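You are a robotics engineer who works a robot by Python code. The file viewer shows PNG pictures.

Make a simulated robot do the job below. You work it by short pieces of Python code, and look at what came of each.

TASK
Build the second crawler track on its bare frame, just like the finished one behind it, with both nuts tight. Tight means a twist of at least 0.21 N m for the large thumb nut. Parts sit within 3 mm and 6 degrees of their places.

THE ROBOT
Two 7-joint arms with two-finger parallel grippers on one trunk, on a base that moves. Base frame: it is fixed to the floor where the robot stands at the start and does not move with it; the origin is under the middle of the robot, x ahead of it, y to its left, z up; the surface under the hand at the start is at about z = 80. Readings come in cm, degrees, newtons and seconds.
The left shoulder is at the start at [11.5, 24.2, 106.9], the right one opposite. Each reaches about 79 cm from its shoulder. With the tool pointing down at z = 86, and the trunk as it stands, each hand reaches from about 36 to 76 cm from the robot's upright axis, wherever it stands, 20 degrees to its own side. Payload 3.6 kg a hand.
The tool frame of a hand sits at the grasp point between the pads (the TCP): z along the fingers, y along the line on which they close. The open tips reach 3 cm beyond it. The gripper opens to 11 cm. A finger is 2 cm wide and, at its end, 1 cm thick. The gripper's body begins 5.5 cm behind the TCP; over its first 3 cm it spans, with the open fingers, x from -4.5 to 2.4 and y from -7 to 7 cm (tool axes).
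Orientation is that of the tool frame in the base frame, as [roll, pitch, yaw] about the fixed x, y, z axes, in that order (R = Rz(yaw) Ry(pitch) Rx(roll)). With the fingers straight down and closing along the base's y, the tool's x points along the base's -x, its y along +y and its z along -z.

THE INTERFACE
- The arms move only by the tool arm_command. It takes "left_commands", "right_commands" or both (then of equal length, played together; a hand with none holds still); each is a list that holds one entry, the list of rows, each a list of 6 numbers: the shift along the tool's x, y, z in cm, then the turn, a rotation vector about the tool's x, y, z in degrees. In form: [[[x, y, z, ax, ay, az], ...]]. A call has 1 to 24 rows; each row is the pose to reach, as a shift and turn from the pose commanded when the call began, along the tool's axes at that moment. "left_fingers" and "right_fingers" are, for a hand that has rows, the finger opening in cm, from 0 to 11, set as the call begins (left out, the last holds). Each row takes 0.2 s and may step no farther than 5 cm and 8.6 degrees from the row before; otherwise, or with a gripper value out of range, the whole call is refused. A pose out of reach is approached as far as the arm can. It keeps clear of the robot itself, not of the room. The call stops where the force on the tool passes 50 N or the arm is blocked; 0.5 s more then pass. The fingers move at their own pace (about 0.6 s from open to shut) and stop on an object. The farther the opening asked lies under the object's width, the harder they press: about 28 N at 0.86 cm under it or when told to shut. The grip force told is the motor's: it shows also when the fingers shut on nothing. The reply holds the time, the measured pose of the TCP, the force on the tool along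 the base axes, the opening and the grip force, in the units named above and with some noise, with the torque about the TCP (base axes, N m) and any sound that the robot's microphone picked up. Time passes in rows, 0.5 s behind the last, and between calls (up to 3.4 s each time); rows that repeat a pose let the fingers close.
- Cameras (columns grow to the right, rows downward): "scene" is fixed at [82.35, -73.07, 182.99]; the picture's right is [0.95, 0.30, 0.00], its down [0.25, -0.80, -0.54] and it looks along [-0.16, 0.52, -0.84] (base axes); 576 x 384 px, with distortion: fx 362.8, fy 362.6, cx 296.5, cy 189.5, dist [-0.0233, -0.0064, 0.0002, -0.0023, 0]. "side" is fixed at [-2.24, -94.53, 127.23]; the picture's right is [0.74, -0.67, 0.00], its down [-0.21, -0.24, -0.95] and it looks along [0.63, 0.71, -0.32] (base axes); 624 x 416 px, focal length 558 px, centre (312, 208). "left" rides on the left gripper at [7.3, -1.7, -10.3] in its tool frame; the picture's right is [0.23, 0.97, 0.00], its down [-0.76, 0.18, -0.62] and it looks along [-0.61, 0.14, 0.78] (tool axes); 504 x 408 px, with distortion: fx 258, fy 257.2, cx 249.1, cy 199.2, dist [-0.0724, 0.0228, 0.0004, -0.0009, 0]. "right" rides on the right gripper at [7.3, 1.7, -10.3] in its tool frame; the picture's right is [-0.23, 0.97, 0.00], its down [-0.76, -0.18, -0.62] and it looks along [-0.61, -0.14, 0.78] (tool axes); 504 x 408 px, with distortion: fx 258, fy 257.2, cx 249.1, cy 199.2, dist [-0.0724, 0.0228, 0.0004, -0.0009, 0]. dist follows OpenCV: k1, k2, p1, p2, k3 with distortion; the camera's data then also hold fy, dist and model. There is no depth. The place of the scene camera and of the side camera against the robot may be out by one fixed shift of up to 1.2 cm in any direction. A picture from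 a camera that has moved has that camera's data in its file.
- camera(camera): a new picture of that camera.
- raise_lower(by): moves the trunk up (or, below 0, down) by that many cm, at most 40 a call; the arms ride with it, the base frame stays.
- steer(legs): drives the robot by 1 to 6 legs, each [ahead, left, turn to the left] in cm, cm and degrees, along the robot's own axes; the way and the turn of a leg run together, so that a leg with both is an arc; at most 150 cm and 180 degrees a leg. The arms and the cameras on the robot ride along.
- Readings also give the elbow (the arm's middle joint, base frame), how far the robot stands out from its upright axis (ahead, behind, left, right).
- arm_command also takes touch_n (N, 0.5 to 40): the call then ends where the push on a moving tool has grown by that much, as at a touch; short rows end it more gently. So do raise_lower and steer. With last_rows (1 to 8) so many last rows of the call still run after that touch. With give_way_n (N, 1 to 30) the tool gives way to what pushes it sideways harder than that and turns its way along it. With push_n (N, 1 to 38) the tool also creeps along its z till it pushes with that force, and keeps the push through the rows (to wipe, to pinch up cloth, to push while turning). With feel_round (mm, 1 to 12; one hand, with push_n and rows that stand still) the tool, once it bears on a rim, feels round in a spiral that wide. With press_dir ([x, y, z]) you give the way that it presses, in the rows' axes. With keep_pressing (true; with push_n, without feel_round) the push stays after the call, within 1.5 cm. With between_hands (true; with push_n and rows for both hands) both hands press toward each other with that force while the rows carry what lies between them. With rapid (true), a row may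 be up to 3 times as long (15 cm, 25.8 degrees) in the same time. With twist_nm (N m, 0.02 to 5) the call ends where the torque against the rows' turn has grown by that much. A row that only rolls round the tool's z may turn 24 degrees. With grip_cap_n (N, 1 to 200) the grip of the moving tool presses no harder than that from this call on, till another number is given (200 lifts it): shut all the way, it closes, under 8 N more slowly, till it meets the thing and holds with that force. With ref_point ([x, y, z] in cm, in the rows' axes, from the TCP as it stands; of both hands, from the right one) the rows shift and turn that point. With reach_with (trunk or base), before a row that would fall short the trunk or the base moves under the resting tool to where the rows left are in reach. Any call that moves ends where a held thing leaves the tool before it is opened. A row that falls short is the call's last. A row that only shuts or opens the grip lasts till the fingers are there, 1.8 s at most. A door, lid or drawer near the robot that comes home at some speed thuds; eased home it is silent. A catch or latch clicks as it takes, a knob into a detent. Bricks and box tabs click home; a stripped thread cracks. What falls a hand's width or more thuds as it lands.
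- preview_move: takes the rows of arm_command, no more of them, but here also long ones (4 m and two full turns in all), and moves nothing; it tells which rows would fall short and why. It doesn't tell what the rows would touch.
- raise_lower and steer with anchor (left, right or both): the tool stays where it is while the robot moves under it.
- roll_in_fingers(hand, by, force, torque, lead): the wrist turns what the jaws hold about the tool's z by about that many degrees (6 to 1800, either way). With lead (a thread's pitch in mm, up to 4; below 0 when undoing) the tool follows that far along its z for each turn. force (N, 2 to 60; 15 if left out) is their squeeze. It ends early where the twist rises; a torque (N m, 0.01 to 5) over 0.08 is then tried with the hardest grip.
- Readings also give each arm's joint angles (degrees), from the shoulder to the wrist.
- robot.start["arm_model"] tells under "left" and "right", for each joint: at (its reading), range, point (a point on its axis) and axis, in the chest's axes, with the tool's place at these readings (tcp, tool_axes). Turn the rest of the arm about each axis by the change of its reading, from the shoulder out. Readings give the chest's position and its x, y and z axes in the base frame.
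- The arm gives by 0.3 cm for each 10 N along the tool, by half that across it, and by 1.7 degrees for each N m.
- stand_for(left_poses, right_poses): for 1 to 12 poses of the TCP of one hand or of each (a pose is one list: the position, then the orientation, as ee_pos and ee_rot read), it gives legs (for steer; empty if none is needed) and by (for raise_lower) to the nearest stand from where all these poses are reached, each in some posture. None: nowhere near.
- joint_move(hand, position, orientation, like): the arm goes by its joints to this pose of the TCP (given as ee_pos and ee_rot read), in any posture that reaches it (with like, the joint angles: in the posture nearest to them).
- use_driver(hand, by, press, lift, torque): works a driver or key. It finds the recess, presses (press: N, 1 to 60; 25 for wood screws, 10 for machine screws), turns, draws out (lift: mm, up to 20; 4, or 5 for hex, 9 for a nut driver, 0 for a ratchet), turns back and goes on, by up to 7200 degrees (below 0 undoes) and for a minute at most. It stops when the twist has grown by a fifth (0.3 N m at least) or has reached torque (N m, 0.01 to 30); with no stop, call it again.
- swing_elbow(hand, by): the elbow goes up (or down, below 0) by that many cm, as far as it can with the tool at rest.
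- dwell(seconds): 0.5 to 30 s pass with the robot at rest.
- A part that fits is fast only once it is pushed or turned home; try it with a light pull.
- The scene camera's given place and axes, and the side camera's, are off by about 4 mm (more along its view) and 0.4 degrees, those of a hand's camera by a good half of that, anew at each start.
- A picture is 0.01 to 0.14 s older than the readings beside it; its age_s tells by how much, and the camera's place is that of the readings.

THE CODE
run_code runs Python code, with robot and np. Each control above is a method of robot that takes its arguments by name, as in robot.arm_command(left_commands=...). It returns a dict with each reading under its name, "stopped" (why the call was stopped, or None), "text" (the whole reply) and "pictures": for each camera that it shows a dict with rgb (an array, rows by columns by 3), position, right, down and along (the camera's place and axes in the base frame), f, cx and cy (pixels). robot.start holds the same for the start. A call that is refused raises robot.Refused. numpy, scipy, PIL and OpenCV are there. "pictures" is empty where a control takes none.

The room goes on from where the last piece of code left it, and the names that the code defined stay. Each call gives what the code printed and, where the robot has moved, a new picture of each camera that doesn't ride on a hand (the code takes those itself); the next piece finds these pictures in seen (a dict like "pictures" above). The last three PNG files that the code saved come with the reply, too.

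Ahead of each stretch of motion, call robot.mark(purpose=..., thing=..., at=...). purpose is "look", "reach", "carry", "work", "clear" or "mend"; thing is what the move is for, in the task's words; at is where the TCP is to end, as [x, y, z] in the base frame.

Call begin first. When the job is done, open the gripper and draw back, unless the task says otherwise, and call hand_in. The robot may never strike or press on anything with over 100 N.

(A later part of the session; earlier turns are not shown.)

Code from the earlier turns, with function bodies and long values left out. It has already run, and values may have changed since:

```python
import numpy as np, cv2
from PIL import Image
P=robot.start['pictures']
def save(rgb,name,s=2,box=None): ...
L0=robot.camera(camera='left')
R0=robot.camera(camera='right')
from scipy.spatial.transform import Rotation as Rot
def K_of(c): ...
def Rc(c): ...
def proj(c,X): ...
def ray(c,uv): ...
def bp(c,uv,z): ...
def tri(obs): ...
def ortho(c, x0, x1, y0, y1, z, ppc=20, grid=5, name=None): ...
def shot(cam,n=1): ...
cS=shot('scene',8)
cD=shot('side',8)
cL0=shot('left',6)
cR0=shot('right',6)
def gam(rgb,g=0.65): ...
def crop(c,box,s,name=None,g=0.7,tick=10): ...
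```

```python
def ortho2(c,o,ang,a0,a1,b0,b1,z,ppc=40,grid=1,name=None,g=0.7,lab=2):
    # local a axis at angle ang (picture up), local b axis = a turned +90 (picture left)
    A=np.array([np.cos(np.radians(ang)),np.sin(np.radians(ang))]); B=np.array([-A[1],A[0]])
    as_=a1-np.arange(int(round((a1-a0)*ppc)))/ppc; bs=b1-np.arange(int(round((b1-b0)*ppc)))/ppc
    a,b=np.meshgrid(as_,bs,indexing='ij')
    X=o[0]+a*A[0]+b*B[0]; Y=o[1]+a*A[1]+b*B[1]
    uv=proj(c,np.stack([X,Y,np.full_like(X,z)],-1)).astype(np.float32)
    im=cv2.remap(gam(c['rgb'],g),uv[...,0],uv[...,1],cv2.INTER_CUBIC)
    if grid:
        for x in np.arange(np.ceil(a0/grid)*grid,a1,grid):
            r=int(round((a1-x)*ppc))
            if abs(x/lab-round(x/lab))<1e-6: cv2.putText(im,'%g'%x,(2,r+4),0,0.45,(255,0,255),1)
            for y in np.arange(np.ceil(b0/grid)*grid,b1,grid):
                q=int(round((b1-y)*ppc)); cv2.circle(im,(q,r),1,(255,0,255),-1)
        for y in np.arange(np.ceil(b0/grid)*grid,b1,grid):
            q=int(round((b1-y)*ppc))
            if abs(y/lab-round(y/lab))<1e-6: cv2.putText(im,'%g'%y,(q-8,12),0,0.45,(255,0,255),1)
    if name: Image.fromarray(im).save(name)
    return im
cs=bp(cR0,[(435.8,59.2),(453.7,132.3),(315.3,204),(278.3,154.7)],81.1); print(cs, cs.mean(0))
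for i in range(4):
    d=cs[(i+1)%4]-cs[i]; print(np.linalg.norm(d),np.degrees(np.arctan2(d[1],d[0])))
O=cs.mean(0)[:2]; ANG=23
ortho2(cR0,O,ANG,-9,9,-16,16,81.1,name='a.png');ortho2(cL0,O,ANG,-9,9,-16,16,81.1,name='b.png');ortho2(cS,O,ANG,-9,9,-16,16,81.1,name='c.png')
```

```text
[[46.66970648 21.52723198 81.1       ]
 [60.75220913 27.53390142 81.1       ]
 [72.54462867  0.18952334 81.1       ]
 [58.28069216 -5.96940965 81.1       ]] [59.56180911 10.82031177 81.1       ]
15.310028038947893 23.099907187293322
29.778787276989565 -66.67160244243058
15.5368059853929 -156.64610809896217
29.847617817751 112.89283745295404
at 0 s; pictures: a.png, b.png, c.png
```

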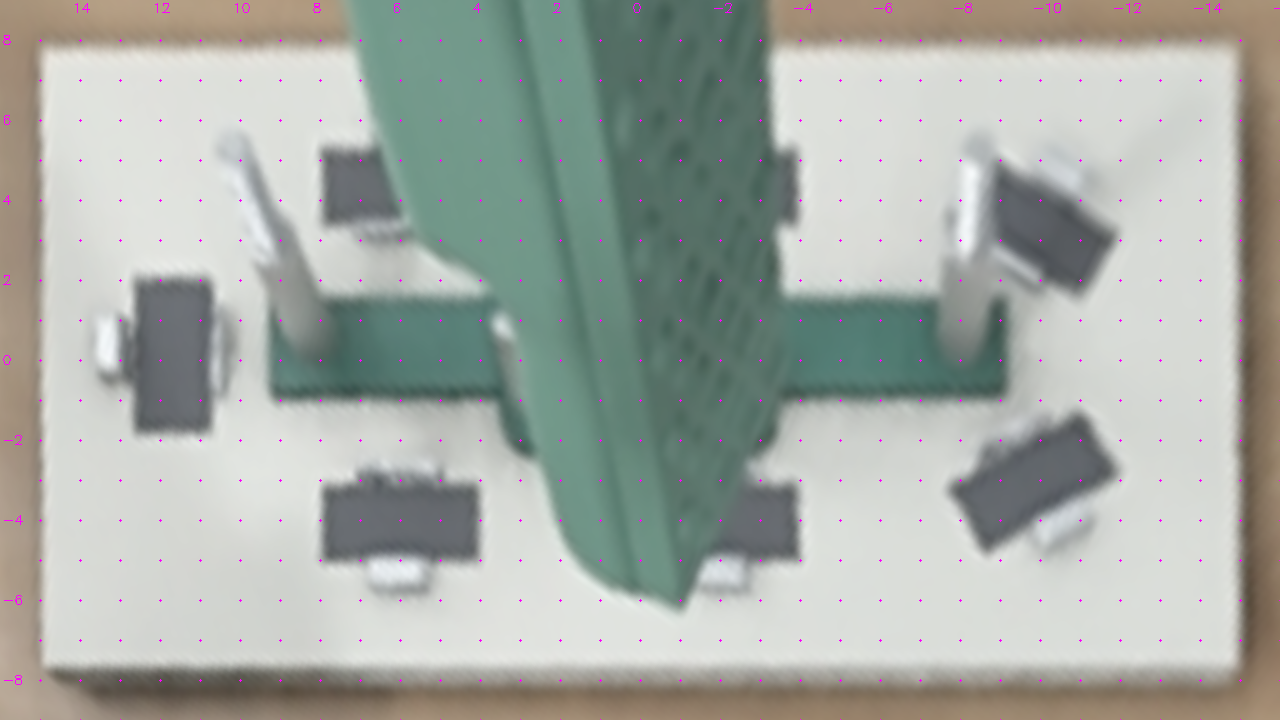

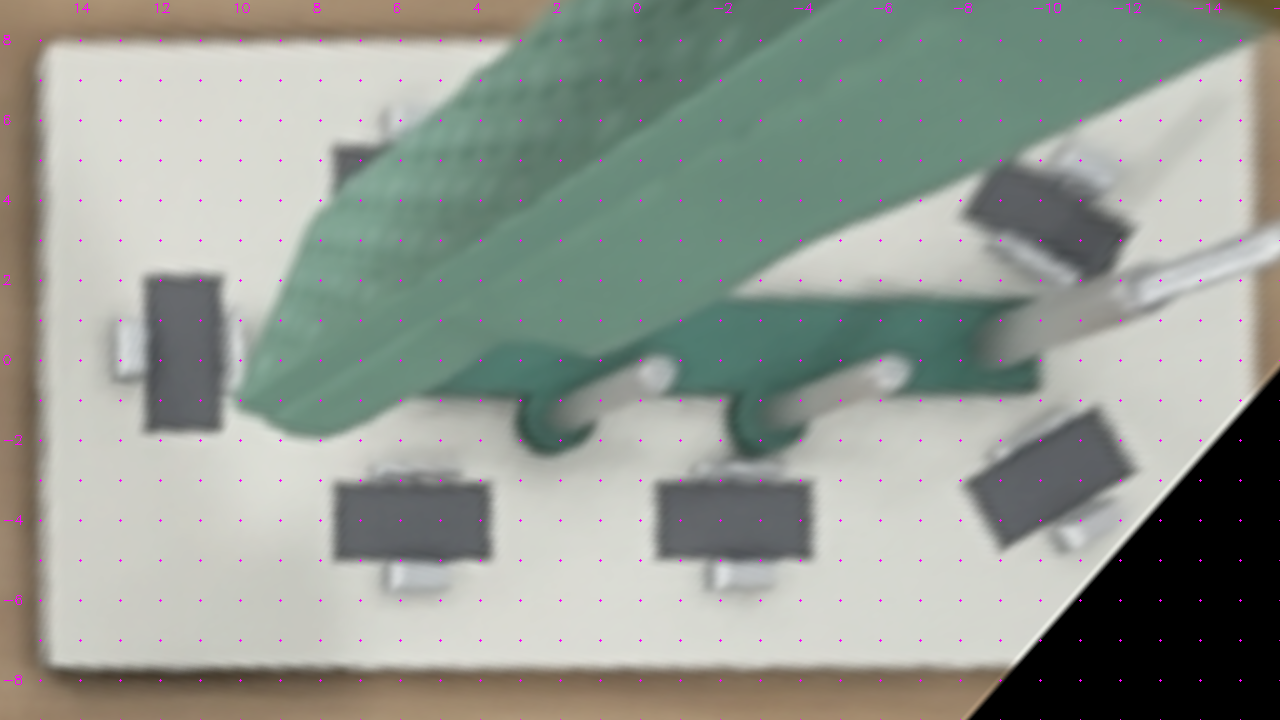

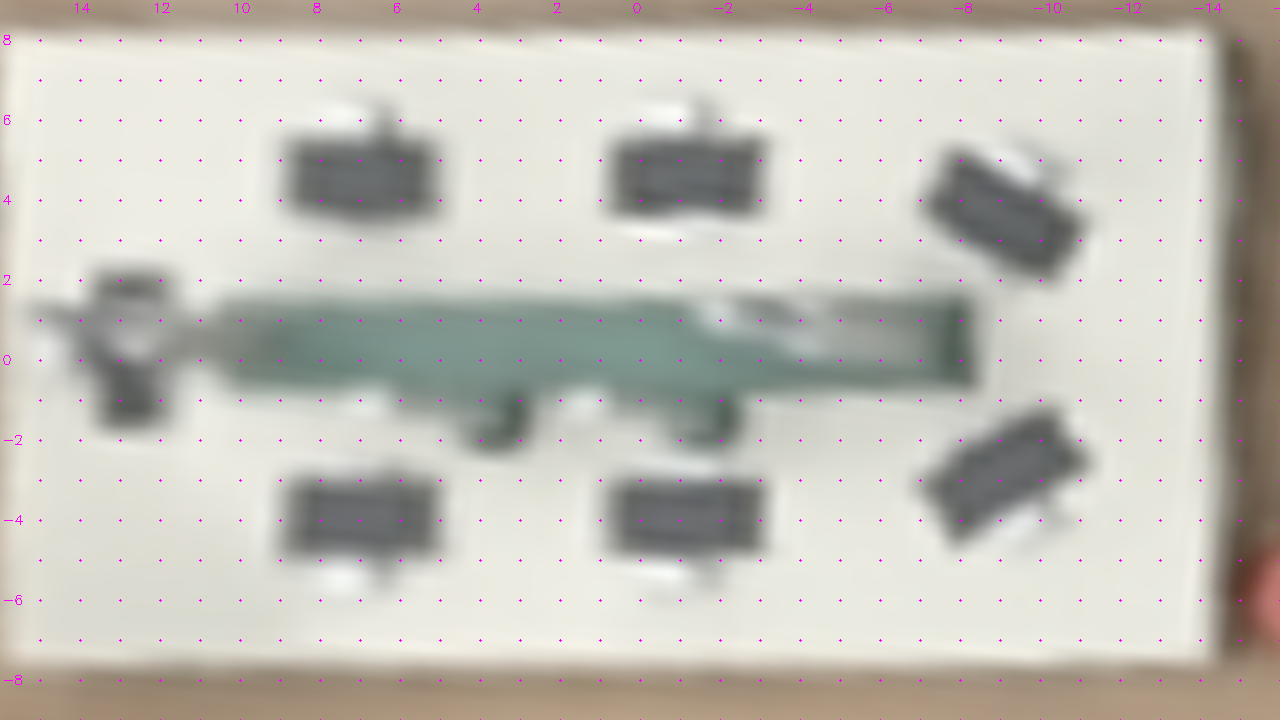

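```python
def dn(yaw): return [180,0,yaw]
pts={'g86':(86,17),'g89':(89,7),'bar':(95,-10),'b78':(78,10),'b73':(73,18),'g71':(71,-7),'b29':(29,44),'g34':(34,22),'idl':(37,12),'spr':(39,1),'nut':(52,55),'b53':(53,-29),'far':(67,3),'near':(53,21)}
for k,(x,y) in pts.items():
    out=[]
    for h in ('left','right'):
        try:
            r=robot.stand_for(**{h+'_poses':[[x,y,84]+dn(180)]})
            out.append(r['text'].replace('\n',' | '))
        except Exception as e: out.append(str(e))
    print(k,out)
e=bp(cS,[(223.5,240),(216,384),(232,130)],80); print(e)
print(bp(cR0,[(0,226),(280,3),(110,130)],80))
```

```text
g86 ['legs: [[15.0, 0.0, 0.0], [0.0, 0.0, -30.0]] | by: 0.0', 'legs: [[15.0, 0.0, 0.0], [0.0, 0.0, 60.0]] | by: 0.0']
g89 ['legs: [[22.5, -22.5, 0.0], [0.0, 0.0, -30.0]] | by: 0.0', 'legs: [[15.0, 0.0, 0.0], [0.0, 0.0, 60.0]] | by: 0.0']
bar ['legs: [[30.0, -22.5, 0.0], [0.0, 0.0, -30.0]] | by: 10.0', 'legs: [[22.5, -22.5, 0.0], [0.0, 0.0, 60.0]] | by: 0.0']
b78 ['legs: [[15.0, 0.0, 0.0], [0.0, 0.0, -15.0]] | by: 0.0', 'legs: [[15.0, 15.0, 0.0], [0.0, 0.0, 30.0]] | by: 10.0']
b73 ['legs: [[15.0, 0.0, 0.0]] | by: 0.0', 'legs: [[7.5, 15.0, 0.0], [0.0, 0.0, 30.0]] | by: 0.0']
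g71 ['legs: [[15.0, -15.0, 0.0]] | by: 0.0', 'legs: [[15.0, 0.0, 0.0]] | by: 0.0']
b29 ['legs: [] | by: 0.0', 'legs: [[0.0, 30.0, 0.0]] | by: 0.0']
g34 ['legs: [] | by: 10.0', 'legs: [[0.0, 7.5, 0.0]] | by: 0.0']
idl ['legs: [] | by: 0.0', 'legs: [] | by: 0.0']
spr ['legs: [] | by: 0.0', 'legs: [] | by: 0.0']
nut ['legs: [] | by: -10.0', 'legs: [[7.5, 15.0, 0.0], [0.0, 0.0, 60.0]] | by: 0.0']
b53 ['legs: [[15.0, -15.0, 0.0]] | by: 0.0', 'legs: [] | by: 0.0']
far ['legs: [[15.0, 0.0, 0.0]] | by: 0.0', 'legs: [[7.5, 0.0, 0.0], [0.0, 0.0, 15.0]] | by: 0.0']
near ['legs: [] | by: 0.0', 'legs: [[7.5, 15.0, 0.0]] | by: 0.0']
[[ 46.5320444  -34.58142634  80.        ]
 [ 60.72594906 -71.77914144  80.        ]
 [ 31.28295151   8.08271319  80.        ]]
[[ 62.64540565 -79.53481133  80.        ]
 [ 34.31517616  -1.62191613  80.        ]
 [ 46.2248636  -36.17567117  80.        ]]
at 0 s; pictures: scene, side
```

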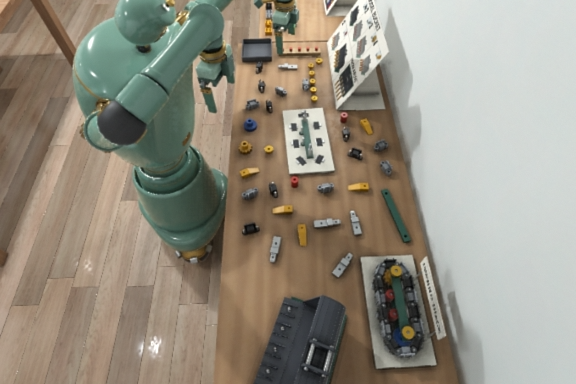

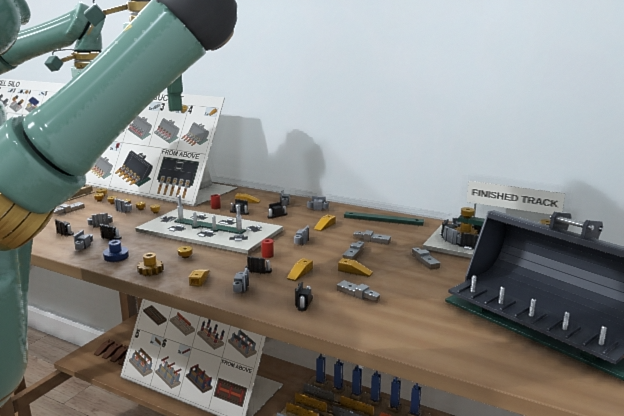

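```python
AM=robot.start['arm_model']
def Rm(rpy): return Rot.from_euler('xyz',rpy,degrees=True).as_matrix()
def fk_chest(h,q,full=False):
    m=AM[h]; R=np.eye(3); t=np.zeros(3); ax=[];pt=[]
    for i in range(7):
        a=np.array(m['axis'][i]); a/=np.linalg.norm(a); p=np.array(m['point'][i])
        ax.append(R@a); pt.append(R@p+t)
        Ri=Rot.from_rotvec(a*np.radians(q[i]-m['at'][i])).as_matrix()
        t=t+R@(p-Ri@p); R=R@Ri
    T=R@np.array(m['tcp'])+t; Rt=R@np.array(m['tool_axes']).T
    return (T,Rt,np.array(ax),np.array(pt)) if full else (T,Rt)
S=robot.start
print(S['chest axes'])
def chest(r): return np.array(r['chest position']),np.array(r['chest axes']).T
cp,cR=chest(S)
for h in ('left','right'):
    T,Rt=fk_chest(h,S[h+'_joint angles']); print(cp+cR@T, np.round(cR@Rt,3))
    T,Rt,ax,pt=fk_chest(h,S[h+'_joint angles'],True); print(np.round(pt@cR.T+cp,1))
save(gam(cS['rgb']),'a.png',4,(60,0,300,300)); save(gam(cD['rgb'],.55),'b.png',2.2)
```

```text
[[0.9637, 0.0, -0.2669], [0.0, 1.0, -0.0001], [0.2669, 0.0001, 0.9637]]
[ 44.86002812  32.52301172 106.17485484] [[-1.    -0.001  0.   ]
 [-0.001  1.     0.   ]
 [-0.     0.    -1.   ]]
[[ 11.4  17.4 106.9]
 [ 11.4  24.2 106.9]
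 [ 14.7  32.7 109.2]
 [ 24.8  51.1 115.8]
 [ 32.4  46.6 119.5]
 [ 44.9  32.5 125.2]
 [ 44.9  32.5 119.7]]
[ 40.33157992  -7.57052177 115.53506767] [[-1.    -0.    -0.   ]
 [-0.     1.     0.001]
 [ 0.     0.001 -1.   ]]
[[ 11.4 -17.3 106.9]
 [ 11.4 -24.1 106.9]
 [ 17.6 -28.1 112.7]
 [ 32.8 -34.6 127.3]
 [ 36.6 -26.5 130.9]
 [ 40.3  -7.6 134.5]
 [ 40.3  -7.6 129. ]]
at 0 s; pictures: a.png, b.png
```

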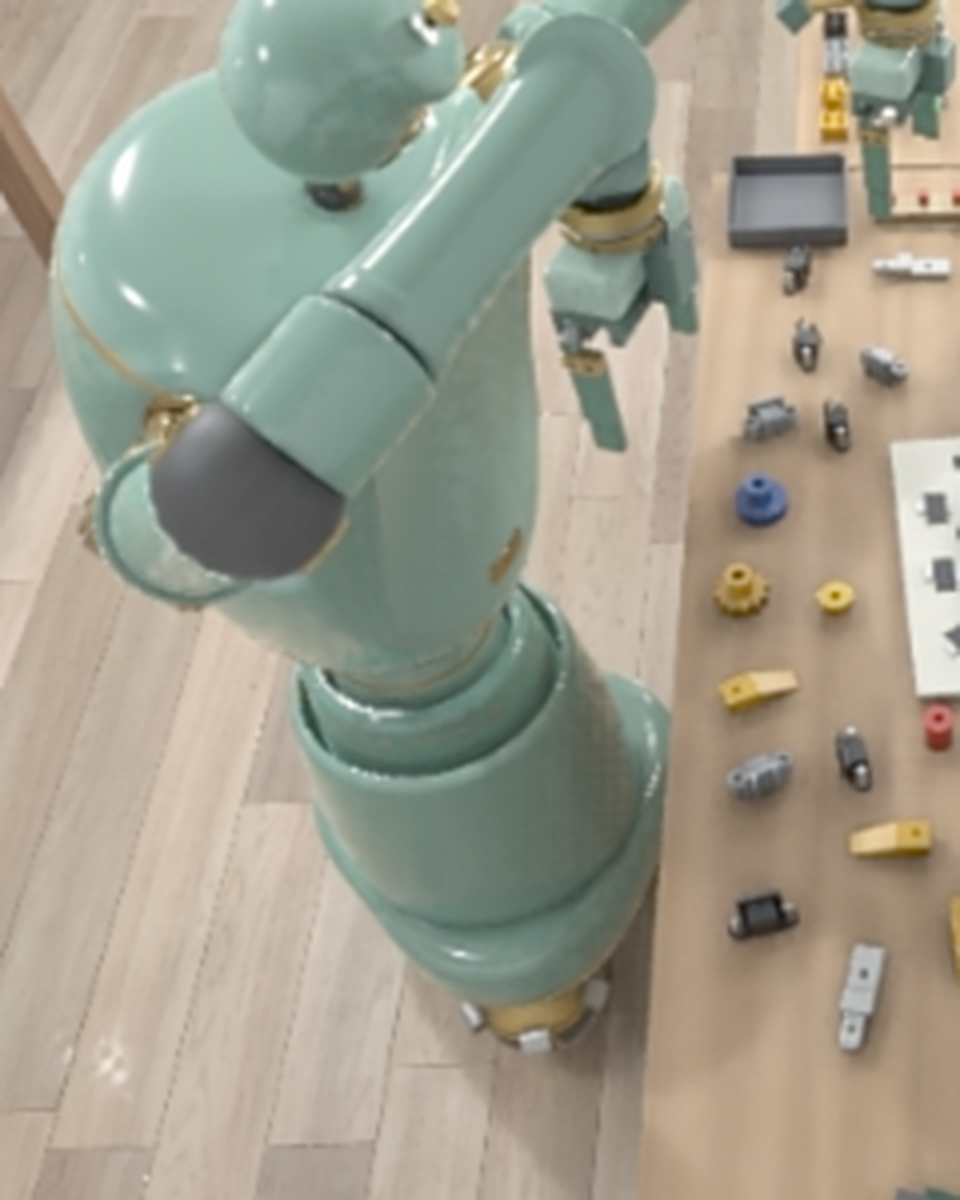

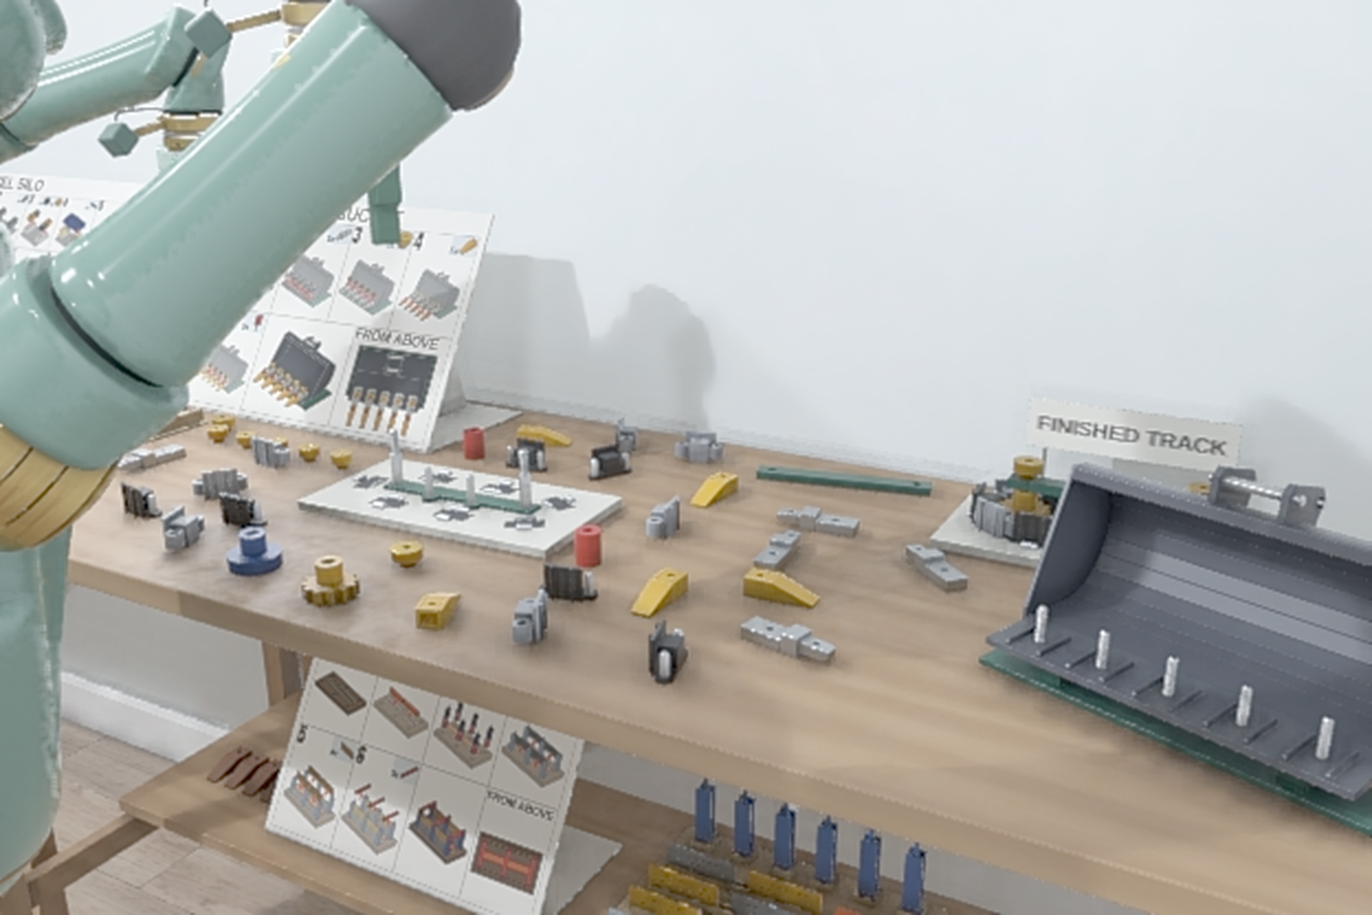

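```python
def hit(c,uv,n,d):
    r=ray(c,uv)[0]; n=np.array(n,float); t=(d-c['position']@n)/(r@n); return c['position']+t*r
for uv in [(535,300),(537,400),(535,500),(522,580),(560,620),(600,680),(668,720)]:
    print(uv,np.round(hit(cS,(60+uv[0]/4,uv[1]/4),(0,1,0),0),1))
N=np.array([np.cos(np.radians(20)),np.sin(np.radians(20)),0]); Tt=np.array([-N[1],N[0],0])
e=bp(cS,[(238,43),(327,41)],80); print(e,e@N,e@Tt)
for d in (45,50,55,58):
    X=hit(cD,(54.5,365),Tt,d); print(d,np.round(X,1),X@N)
for uv in [(65,600),(62,700),(55,820),(10,890)]:
    print(uv,np.round(hit(cD,(uv[0]/2.2,uv[1]/2.2),(0,1,0),-3),1))
# wall / far edge
print(bp(cS,[(384,95),(440,300)],80)@N)
# instruction board corners
print(tri([(cS,(336.5,109.5)),(cD,(194.5,205.5))]),tri([(cS,(389,51.5)),(cD,(224.5,97.5))]))
```

```text
(535, 300) [ 27.5   0.  111.4]
(537, 400) [ 24.9   0.  100.7]
(535, 500) [21.4  0.  87.9]
(522, 580) [16.7  0.  75.2]
(560, 620) [19.5  0.  70.1]
(600, 680) [21.8  0.  60.9]
(668, 720) [28.7  0.  56.6]
[[13.04774915 57.95884143 80.        ]
 [51.50825616 71.72478283 80.        ]] [32.08396484 72.93324872] [50.00090257 49.78238799]
45 [35.2 60.7 31. ] 53.862132318101494
50 [36.6 66.5 27.4] 57.180041721135936
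55 [38.  72.4 23.8] 60.49795112417039
58 [38.9 75.9 21.6] 62.488696765991065
(65, 600) [18.5 -3.  88.5]
(62, 700) [17.1 -3.  80.7]
(55, 820) [15.2 -3.  71.1]
(10, 890) [11.3 -3.  66.7]
[92.90802523 94.43373558]
(array([66.69220016, 28.51679515, 81.56482791]), [array([0.3, 0.6]), array([-0.8, -0.6])]) (array([ 80.81187647,  33.4983783 , 107.58630649]), [array([0.2, 0.6]), array([-0.6, -0.6])])
at 0 s; pictures: none, as the robot has not moved
```

```python
def toolcam(h):
    s=-1 if h=='left' else 1
    c=dict(cL0 if h=='left' else cR0)
    p=np.array(S[h+'_ee_pos']); R=Rm(S[h+'_ee_rot'])
    return {**c,'position':R.T@(c['position']-p),'right':R.T@c['right'],'down':R.T@c['down'],'along':R.T@c['along']}
tcL=toolcam('left'); tcR=toolcam('right')
for t in (tcL,tcR): print(t['position'],t['right'],t['down'],t['along'])
def planeview(c,o,e1,e2,r1,r2,ppc=60,g=.7,grid=1):
    # e1: picture right, e2: picture down
    u=r1[0]+np.arange(int((r1[1]-r1[0])*ppc))/ppc; v=r2[0]+np.arange(int((r2[1]-r2[0])*ppc))/ppc
    V,U=np.meshgrid(v,u,indexing='ij')
    X=np.array(o,float)+U[...,None]*np.array(e1,float)+V[...,None]*np.array(e2,float)
    uv=proj(c,X).astype(np.float32)
    im=cv2.remap(gam(c['rgb'],g),uv[...,0],uv[...,1],cv2.INTER_CUBIC)
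    if grid:
        for a in np.arange(np.ceil(r1[0]/grid)*grid,r1[1],grid):
            q=int(round((a-r1[0])*ppc)); cv2.putText(im,'%g'%a,(q-6,12),0,.4,(255,0,255),1)
            for b in np.arange(np.ceil(r2[0]/grid)*grid,r2[1],grid):
                cv2.circle(im,(q,int(round((b-r2[0])*ppc))),1,(255,0,255),-1)
        for b in np.arange(np.ceil(r2[0]/grid)*grid,r2[1],grid):
            cv2.putText(im,'%g'%b,(2,int(round((b-r2[0])*ppc))+4),0,.4,(255,0,255),1)
    return im
a=[planeview(tcL,(0,5.5,0),(1,0,0),(0,0,1),(-2.5,2.5),(-6,4)),planeview(tcL,(0,-5.5,0),(1,0,0),(0,0,1),(-2.5,2.5),(-6,4)),
   planeview(tcL,(1,0,0),(0,1,0),(0,0,1),(-9,-4),(-6,4)),planeview(tcL,(1,0,0),(0,1,0),(0,0,1),(4,9),(-6,4))]
b=[planeview(tcR,(0,5.5,0),(1,0,0),(0,0,1),(-2.5,2.5),(-6,4)),planeview(tcR,(0,-5.5,0),(1,0,0),(0,0,1),(-2.5,2.5),(-6,4)),
   planeview(tcR,(1,0,0),(0,1,0),(0,0,1),(-9,-4),(-6,4)),planeview(tcR,(1,0,0),(0,1,0),(0,0,1),(4,9),(-6,4))]
Image.fromarray(np.vstack([np.hstack(a),np.hstack(b)])).save('a.png')
crop(cS,(185,40,245,120),10,'b.png'); crop(cD,(150,60,200,120),12,'c.png')
```

```text
[  7.23285133  -1.62737878 -10.28      ] [2.26500401e-01 9.73996801e-01 8.00000000e-04] [-0.76221143  0.17776996 -0.6225    ] [-0.60634587  0.14034194  0.7827    ]
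[  7.24801823   1.55199042 -10.32008999] [-0.22720122  0.9737994  -0.00119614] [-0.76151307 -0.17838782 -0.62311964] [-0.6070655  -0.14063521  0.78208831]
at 0 s; pictures: a.png, b.png, c.png
```

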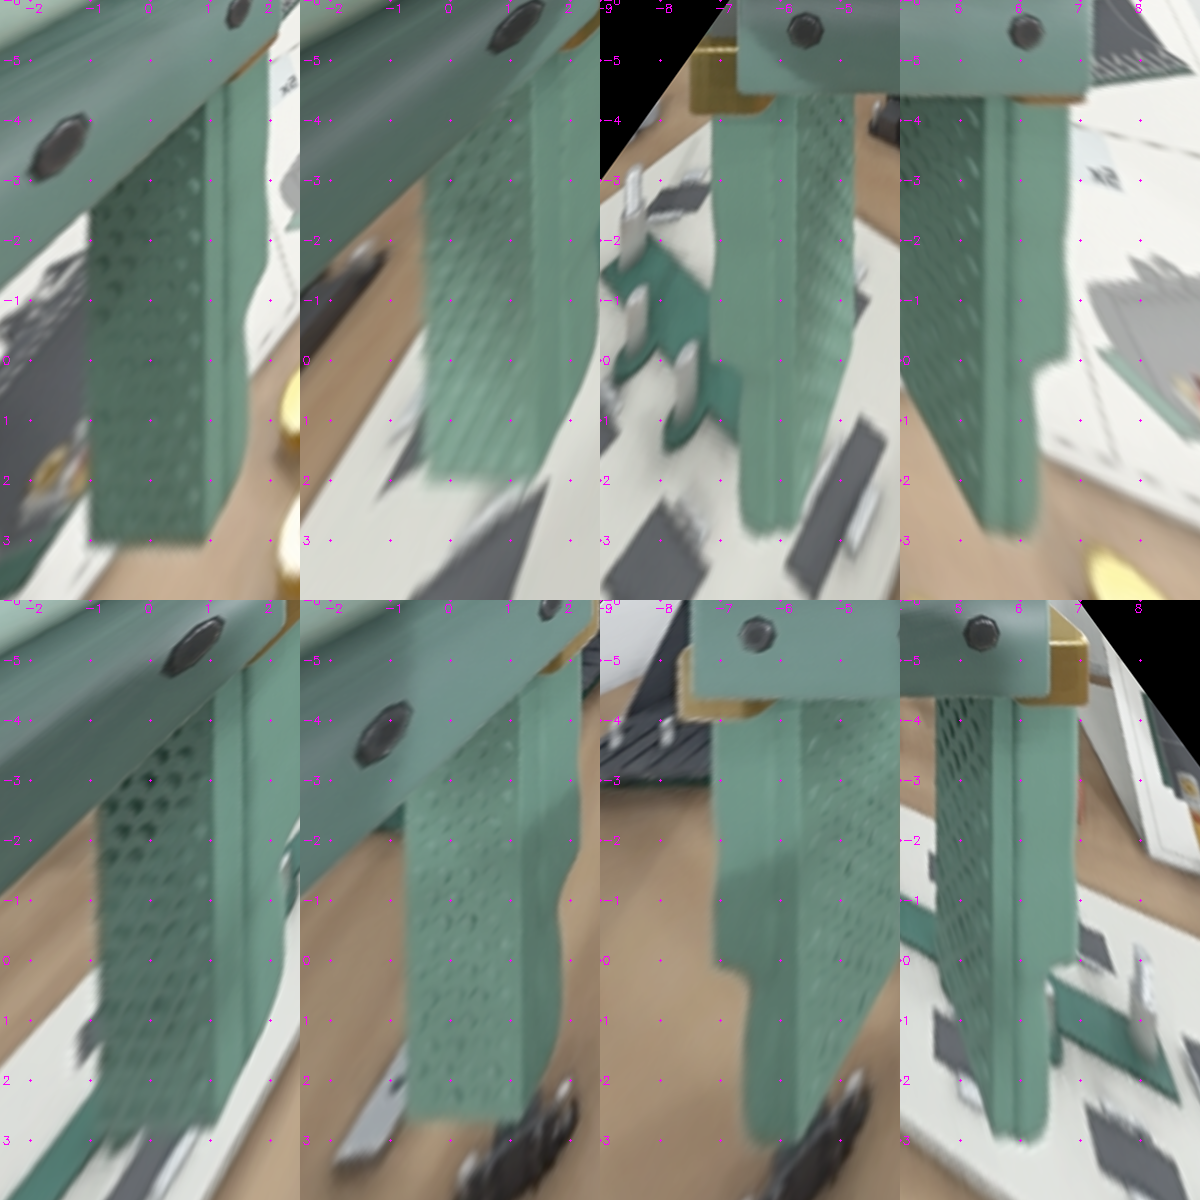

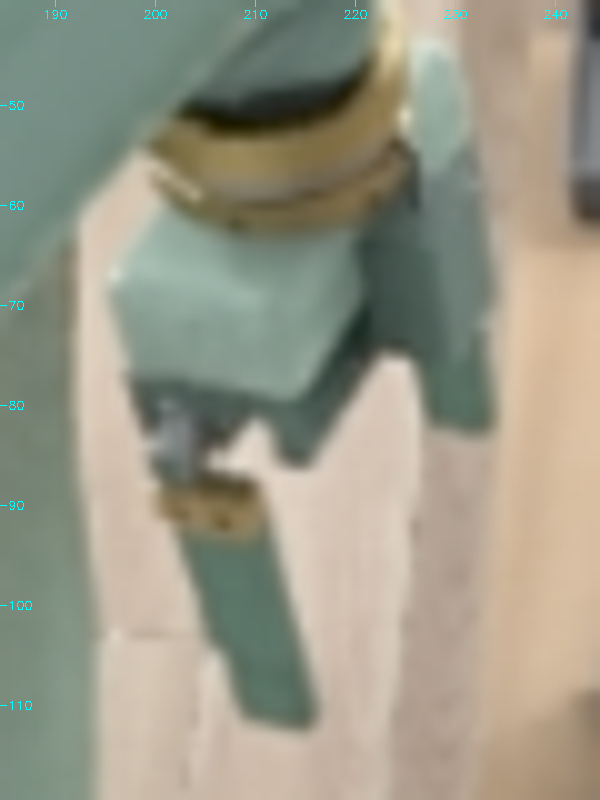

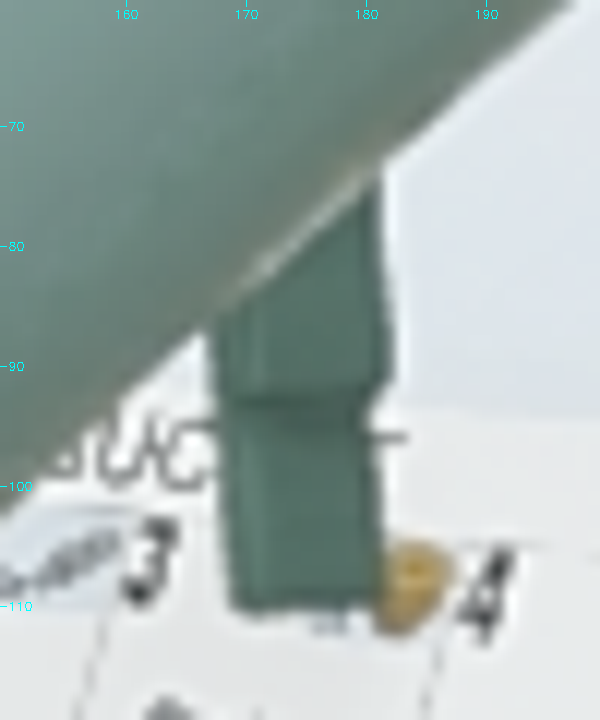

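```python
parts0={'B1':(40.5,22.5),'B2':(33.5,32),'B3':(28.5,43),'B4':(55,-14),'B5':(53.3,-29.5),'B6':(72.5,17.5),'B7':(78,9.5),
'G1':(33.5,21),'G2':(42,31.5),'G3':(50.5,39),'G4':(48,-17.5),'G5':(71.3,-7.7),'G6':(86,16),'G7':(89.3,6.5)}
def tile(keys,cams,z=82.4,r=4,ppc=22):
    rows=[]
    for c in cams:
        row=[]
        for k in keys:
            im=ortho2(c,parts0[k],0,-r,r,-r,r,z,ppc,grid=1,g=.55); cv2.putText(im,k,(100,170),0,.6,(255,255,0),2); row.append(im)
        rows.append(np.hstack(row))
    return np.vstack(rows)
def sidetile(keys,c,w=22,s=4):
    row=[]
    for k in keys:
        u,v=proj(c,list(parts0[k])+[81.5]); u=int(u);v=int(v)
        row.append(crop(c,(u-w,v-w,u+w,v+w),s,g=.55,tick=0))
    return np.hstack(row)
kb=[k for k in parts0 if k[0]=='B']; kg=[k for k in parts0 if k[0]=='G']
Image.fromarray(np.vstack([tile(kb,[cS,cL0,cR0]),sidetile(kb,cD),sidetile(kb,cS,11,8)])).save('a.png')
Image.fromarray(np.vstack([tile(kg,[cS,cL0,cR0]),sidetile(kg,cD),sidetile(kg,cS,11,8)])).save('b.png')
for i in range(5):
    r=robot.camera(camera='left'); c=r['pictures']['left']; print(c['position'],c['along'],c['right'])
print(r.keys())
```

```text
[ 37.76  30.86 116.39] [ 0.6061  0.1414 -0.7827] [-2.282e-01  9.736e-01 -8.000e-04]
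[ 37.76  30.86 116.39] [ 0.6061  0.1414 -0.7827] [-2.282e-01  9.736e-01 -8.000e-04]
[ 37.76  30.86 116.39] [ 0.6061  0.1414 -0.7827] [-2.282e-01  9.736e-01 -8.000e-04]
[ 37.76  30.86 116.39] [ 0.6061  0.1414 -0.7827] [-2.282e-01  9.736e-01 -8.000e-04]
[ 37.76  30.86 116.39] [ 0.6061  0.1414 -0.7827] [-2.282e-01  9.736e-01 -8.000e-04]
dict_keys(['stopped', 'text', 'taken', 'pictures'])
at 0 s; pictures: a.png, b.png
```

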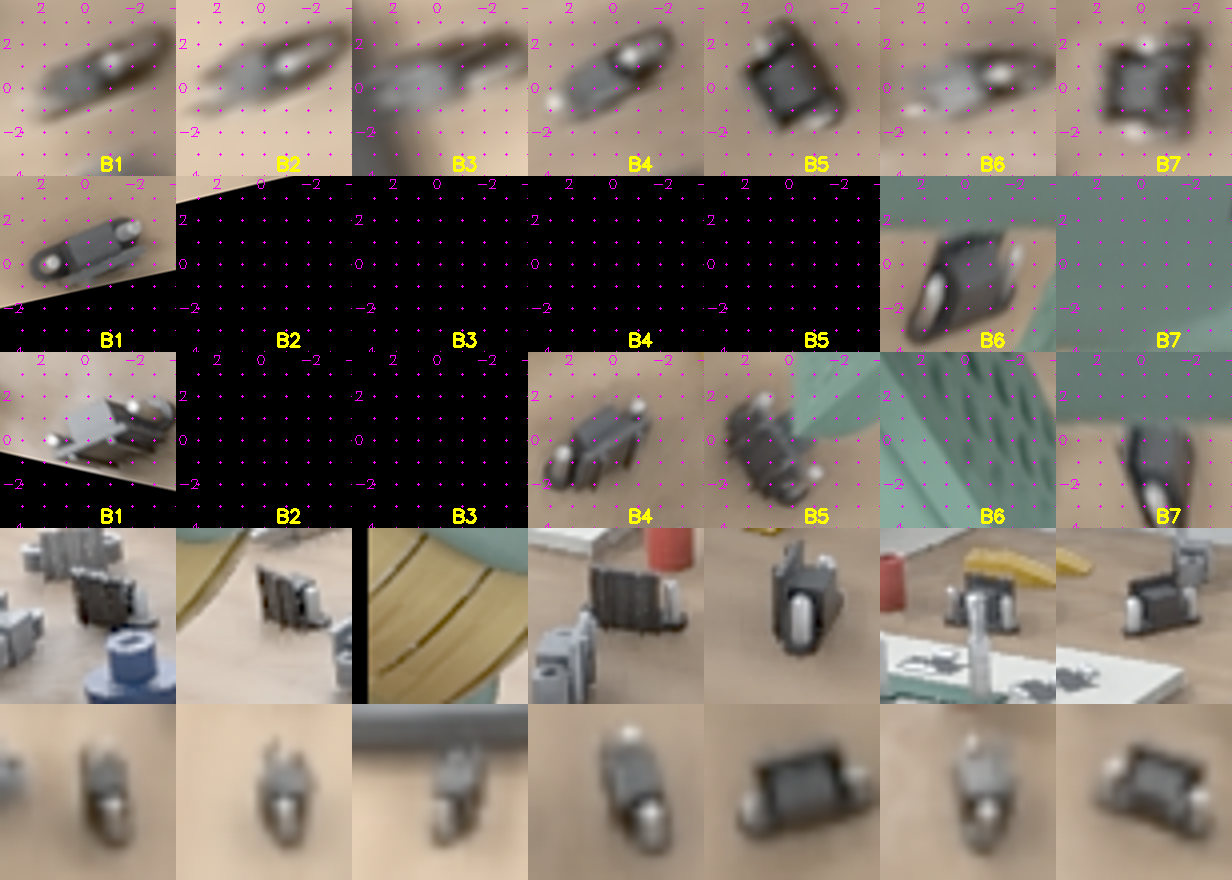

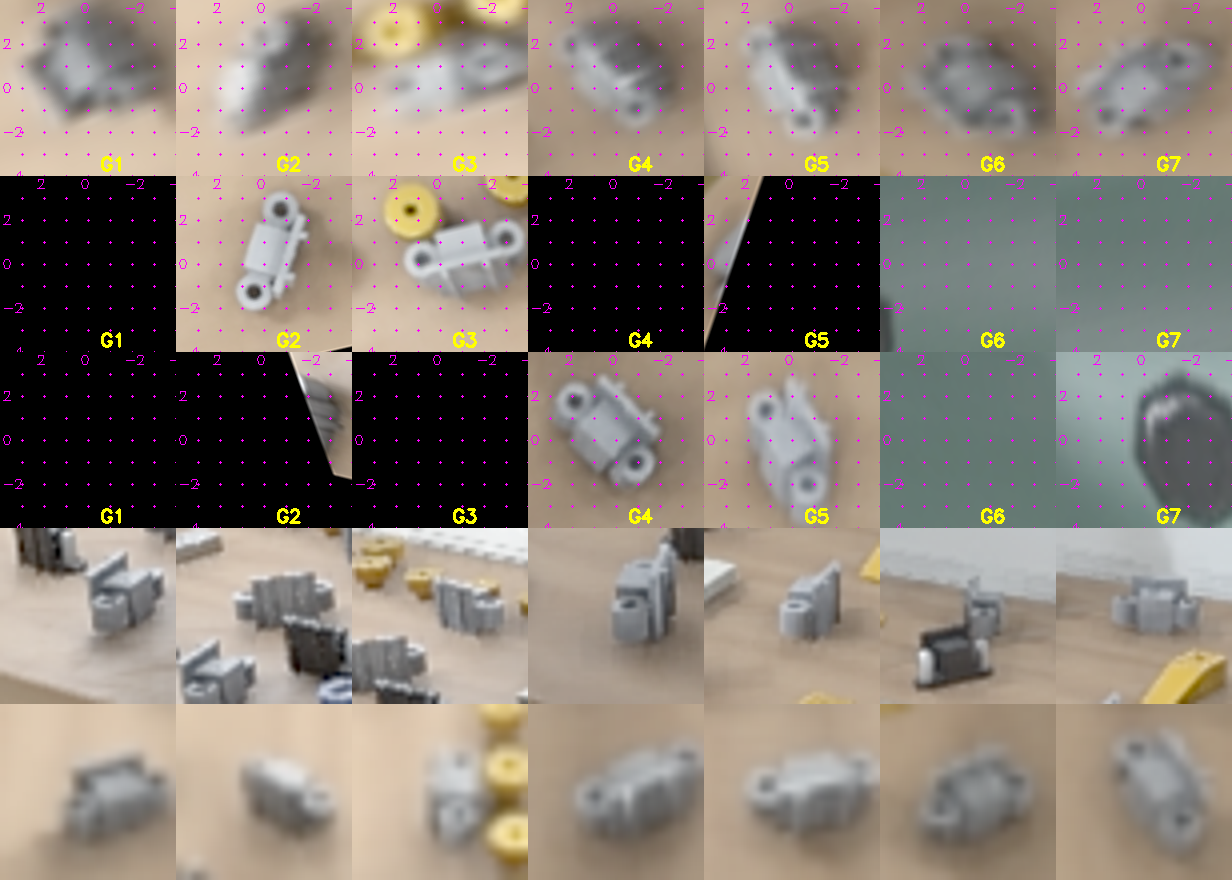

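```python
from scipy.spatial.transform import Slerp
def Ryaw(yaw,lean=0): return Rm([180,0,yaw])@Rot.from_euler('y',lean,degrees=True).as_matrix()
CMD={h:[np.array(S[h+'_ee_pos'],float),Rm(S[h+'_ee_rot'])] for h in ('left','right')}
CMD['left'][1]=Ryaw(180); CMD['right'][1]=Ryaw(180)
LAST=dict(S); LOG=[]
def meas(h,r=None):
    r=r or LAST; return np.array(r[h+'_ee_pos'],float),Rm(r[h+'_ee_rot'])
def curve(pts,rad=3.0):
    pts=[np.array(p,float) for p in pts]; out=[pts[0]]
    for i in range(1,len(pts)-1):
        a,b,c=pts[i-1],pts[i],pts[i+1]
        la,lc=np.linalg.norm(a-b),np.linalg.norm(c-b)
        ra=min(rad,la*.5); rc=min(rad,lc*.5)
        p0=b+(a-b)/max(la,1e-9)*ra; p2=b+(c-b)/max(lc,1e-9)*rc
        for t in np.linspace(0,1,12): out.append((1-t)**2*p0+2*t*(1-t)*b+t*t*p2)
    out.append(pts[-1]); out=np.array(out)
    s=np.r_[0,np.cumsum(np.linalg.norm(np.diff(out,axis=0),axis=1)+1e-9)]
    return out,s
def plan(h,pts,R1=None,v=3.6,w=7.8,n=None,rad=3.0,rwin=(0,1),turn=None,start=None,ease=.25):
    p0,R0=start or CMD[h]
    if R1 is None: R1=R0
    c,s=curve([p0]+list(pts),rad); L=s[-1]
    rv=Rot.from_matrix(R1@R0.T).as_rotvec()
    if turn is not None:   # turn about the vertical by this many degrees, the rest blended in
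        rest=Rot.from_matrix(R1@(Rot.from_euler('z',turn,degrees=True).as_matrix()@R0).T).as_rotvec()
    def prof(t):
        e=ease; vm=1/(1-e)
        return np.where(t<e,vm*t*t/(2*e),np.where(t>1-e,1-vm*(1-t)**2/(2*e),vm*(t-e/2)))
    def gen(n):
        t=np.arange(1,n+1)/n; f=prof(t)
        Ps=np.stack([np.interp(f*L,s,c[:,k]) for k in range(3)],1)
        g=np.clip((f-rwin[0])/(rwin[1]-rwin[0]),0,1)
        if turn is None: Rs=[Rot.from_rotvec(rv*x).as_matrix()@R0 for x in g]
        else: Rs=[Rot.from_rotvec(rest*x).as_matrix()@Rot.from_euler('z',turn*x,degrees=True).as_matrix()@R0 for x in g]
        return list(zip(Ps,Rs))
    if n: return gen(n)
    for n in range(1,200):
        ps=gen(n); q=[(p0,R0)]+ps
        if all(np.linalg.norm(q[i+1][0]-q[i][0])<=v and np.degrees(Rot.from_matrix(q[i+1][1]@q[i][1].T).magnitude())<=w for i in range(n)): return ps
def rows_of(h,ps,start=None):
    p0,R0=start or CMD[h]
    return [[float(x) for x in np.r_[R0.T@(p-p0),np.degrees(Rot.from_matrix(R0.T@R).as_rotvec())]] for p,R in ps]
def brief(r,hs=('left','right')):
    for h in hs:
        p,R=meas(h,r)
        print(h,'pos',p,'rot',r[h+'_ee_rot'],'err',np.round(p-CMD[h][0],2),'F',r[h+'_force'],'T',r[h+'_torque'],'w',r[h+'_gripper_width'],'g',r[h+'_grip_force'],'q',r[h+'_joint angles'])
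    extra=[l for l in r['text'].split('\n') if not any(l.startswith(k) for k in ('left_','right_','trunk','robot x','stands','chest','time'))]
    print('t',r['time'],'stopped',r['stopped'],extra)
def run(plans,fingers={},quiet=False,**kw):
    global LAST
    n=max(len(p) for p in plans.values())
    plans={h:list(p)+[p[-1]]*(n-len(p)) for h,p in plans.items()}
    i=0; k=int(np.ceil(n/24)); m=int(np.ceil(n/k))
    while i<n:
        a={}
        for h,p in plans.items():
            a[h+'_commands']=[rows_of(h,p[i:i+m])]
            if i==0 and h in fingers: a[h+'_fingers']=fingers[h]
        r=robot.arm_command(**a,**kw); LAST=r; LOG.append(r)
        for h,p in plans.items():
            if r['stopped']: CMD[h]=list(meas(h,r))
            else: CMD[h]=list(p[min(i+m,n)-1])
        if r['stopped']: break
        i+=m
    if not quiet: brief(r,list(plans))
    return r
def prev(h,ps):
    k=max(1,int(np.ceil(len(ps)/24))); q=ps[::-1][::k][::-1]
    return robot.preview_move(**{h+'_commands':[rows_of(h,q)]})['text']
ps=plan('left',[(41.5,23.5,95),(40.75,22.3,89)],Ryaw(112.5),rwin=(0,.9))
print(len(ps),prev('left',ps))
```

```text
13 every row is in reach
at 0 s; pictures: scene, side
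```

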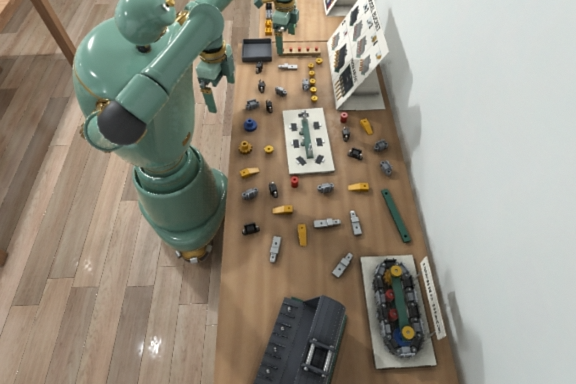

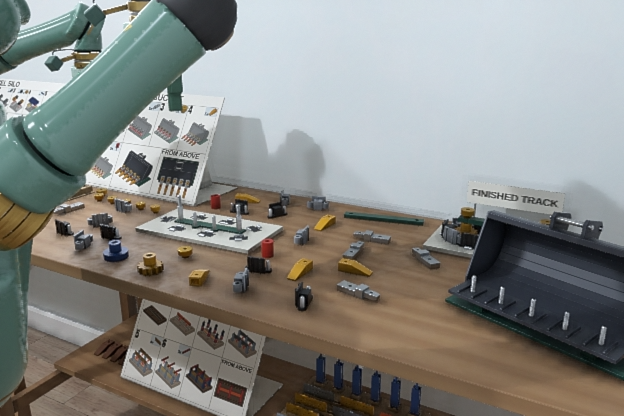

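```python
robot.mark(purpose='reach',thing='black track link',at=[40.75,22.3,84.1])
r=run({'left':ps},{'left':4.2})
PIC={}
def snap(h,key,n=4):
    c=shot(h,n); c['tcp']=meas(h); c['cmd']=[CMD[h][0].copy(),CMD[h][1].copy()]; c['hand']=h; c['w']=LAST[h+'_gripper_width']; c['q']=LAST[h+'_joint angles']; c['chest']=chest(LAST); PIC[key]=c
    return c
c=snap('left','B1a')
for nm in ('tcp','cmd'):
    p,R=c[nm]; print(nm,R.T@(c['position']-p),R.T@c['along'],R.T@c['right'])
save(gam(c['rgb']),'a.png',2); crop(c,(190,70,310,190),8,'b.png',g=.55)
print(r['text'])
```

```text
left pos [40.77 22.19 88.99] rot [-179.9, 0.2, 112.6] err [ 0.02 -0.11 -0.01] F [-0.6, 0.4, -0.3] T [-0.02, 0.0, -0.01] w 4.2 g 0.1 q [102.1, 58.5, -83.6, 133.2, 129.2, -114.7, 45.1]
t 3.4 stopped None ["left joints allow a turn about the tool's z of: [250.0, -150.0]"]
tcp [  7.38563447  -1.66218359 -10.35295848] [-0.60700088  0.13956175  0.78238121] [0.22759319 0.97373523 0.0028061 ]
cmd [  7.30957687  -1.68068019 -10.32      ] [-0.60948692  0.13925999  0.7805    ] [0.22927521 0.97333017 0.0053    ]
time: 3.4
left_ee_pos: [40.77, 22.19, 88.99]
left_ee_rot: [-179.9, 0.2, 112.6]
left_force: [-0.6, 0.4, -0.3]
left_torque: [-0.02, 0.0, -0.01]
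left_gripper_width: 4.2
left_grip_force: 0.1
left_joint angles: [102.1, 58.5, -83.6, 133.2, 129.2, -114.7, 45.1]
left_elbow: [30.38, 49.51, 106.07]
right_ee_pos: [40.54, -7.52, 115.42]
right_ee_rot: [-179.9, -0.1, -180.0]
right_force: [-0.7, 0.6, 0.7]
right_torque: [-0.01, 0.01, -0.03]
right_gripper_width: 11.0
right_grip_force: 0.0
right_joint angles: [149.2, 24.8, -90.0, 99.3, -91.4, 125.4, -145.4]
right_elbow: [33.0, -34.45, 127.27]
left joints allow a turn about the tool's z of: [250.0, -150.0]
trunk travel left (down, up): [-18.7, 57.6]
robot x, y, heading: [0.32, -0.11, -0.0]
stands out: [46.9, 27.2, 55.7, 40.3]
chest position: [9.59, 0.05, 107.37]
chest axes: [[0.9637, 0.0, -0.267], [0.0, 1.0, -0.0001], [0.267, 0.0001, 0.9637]]
at 3 s; pictures: scene, side, a.png, b.png
```

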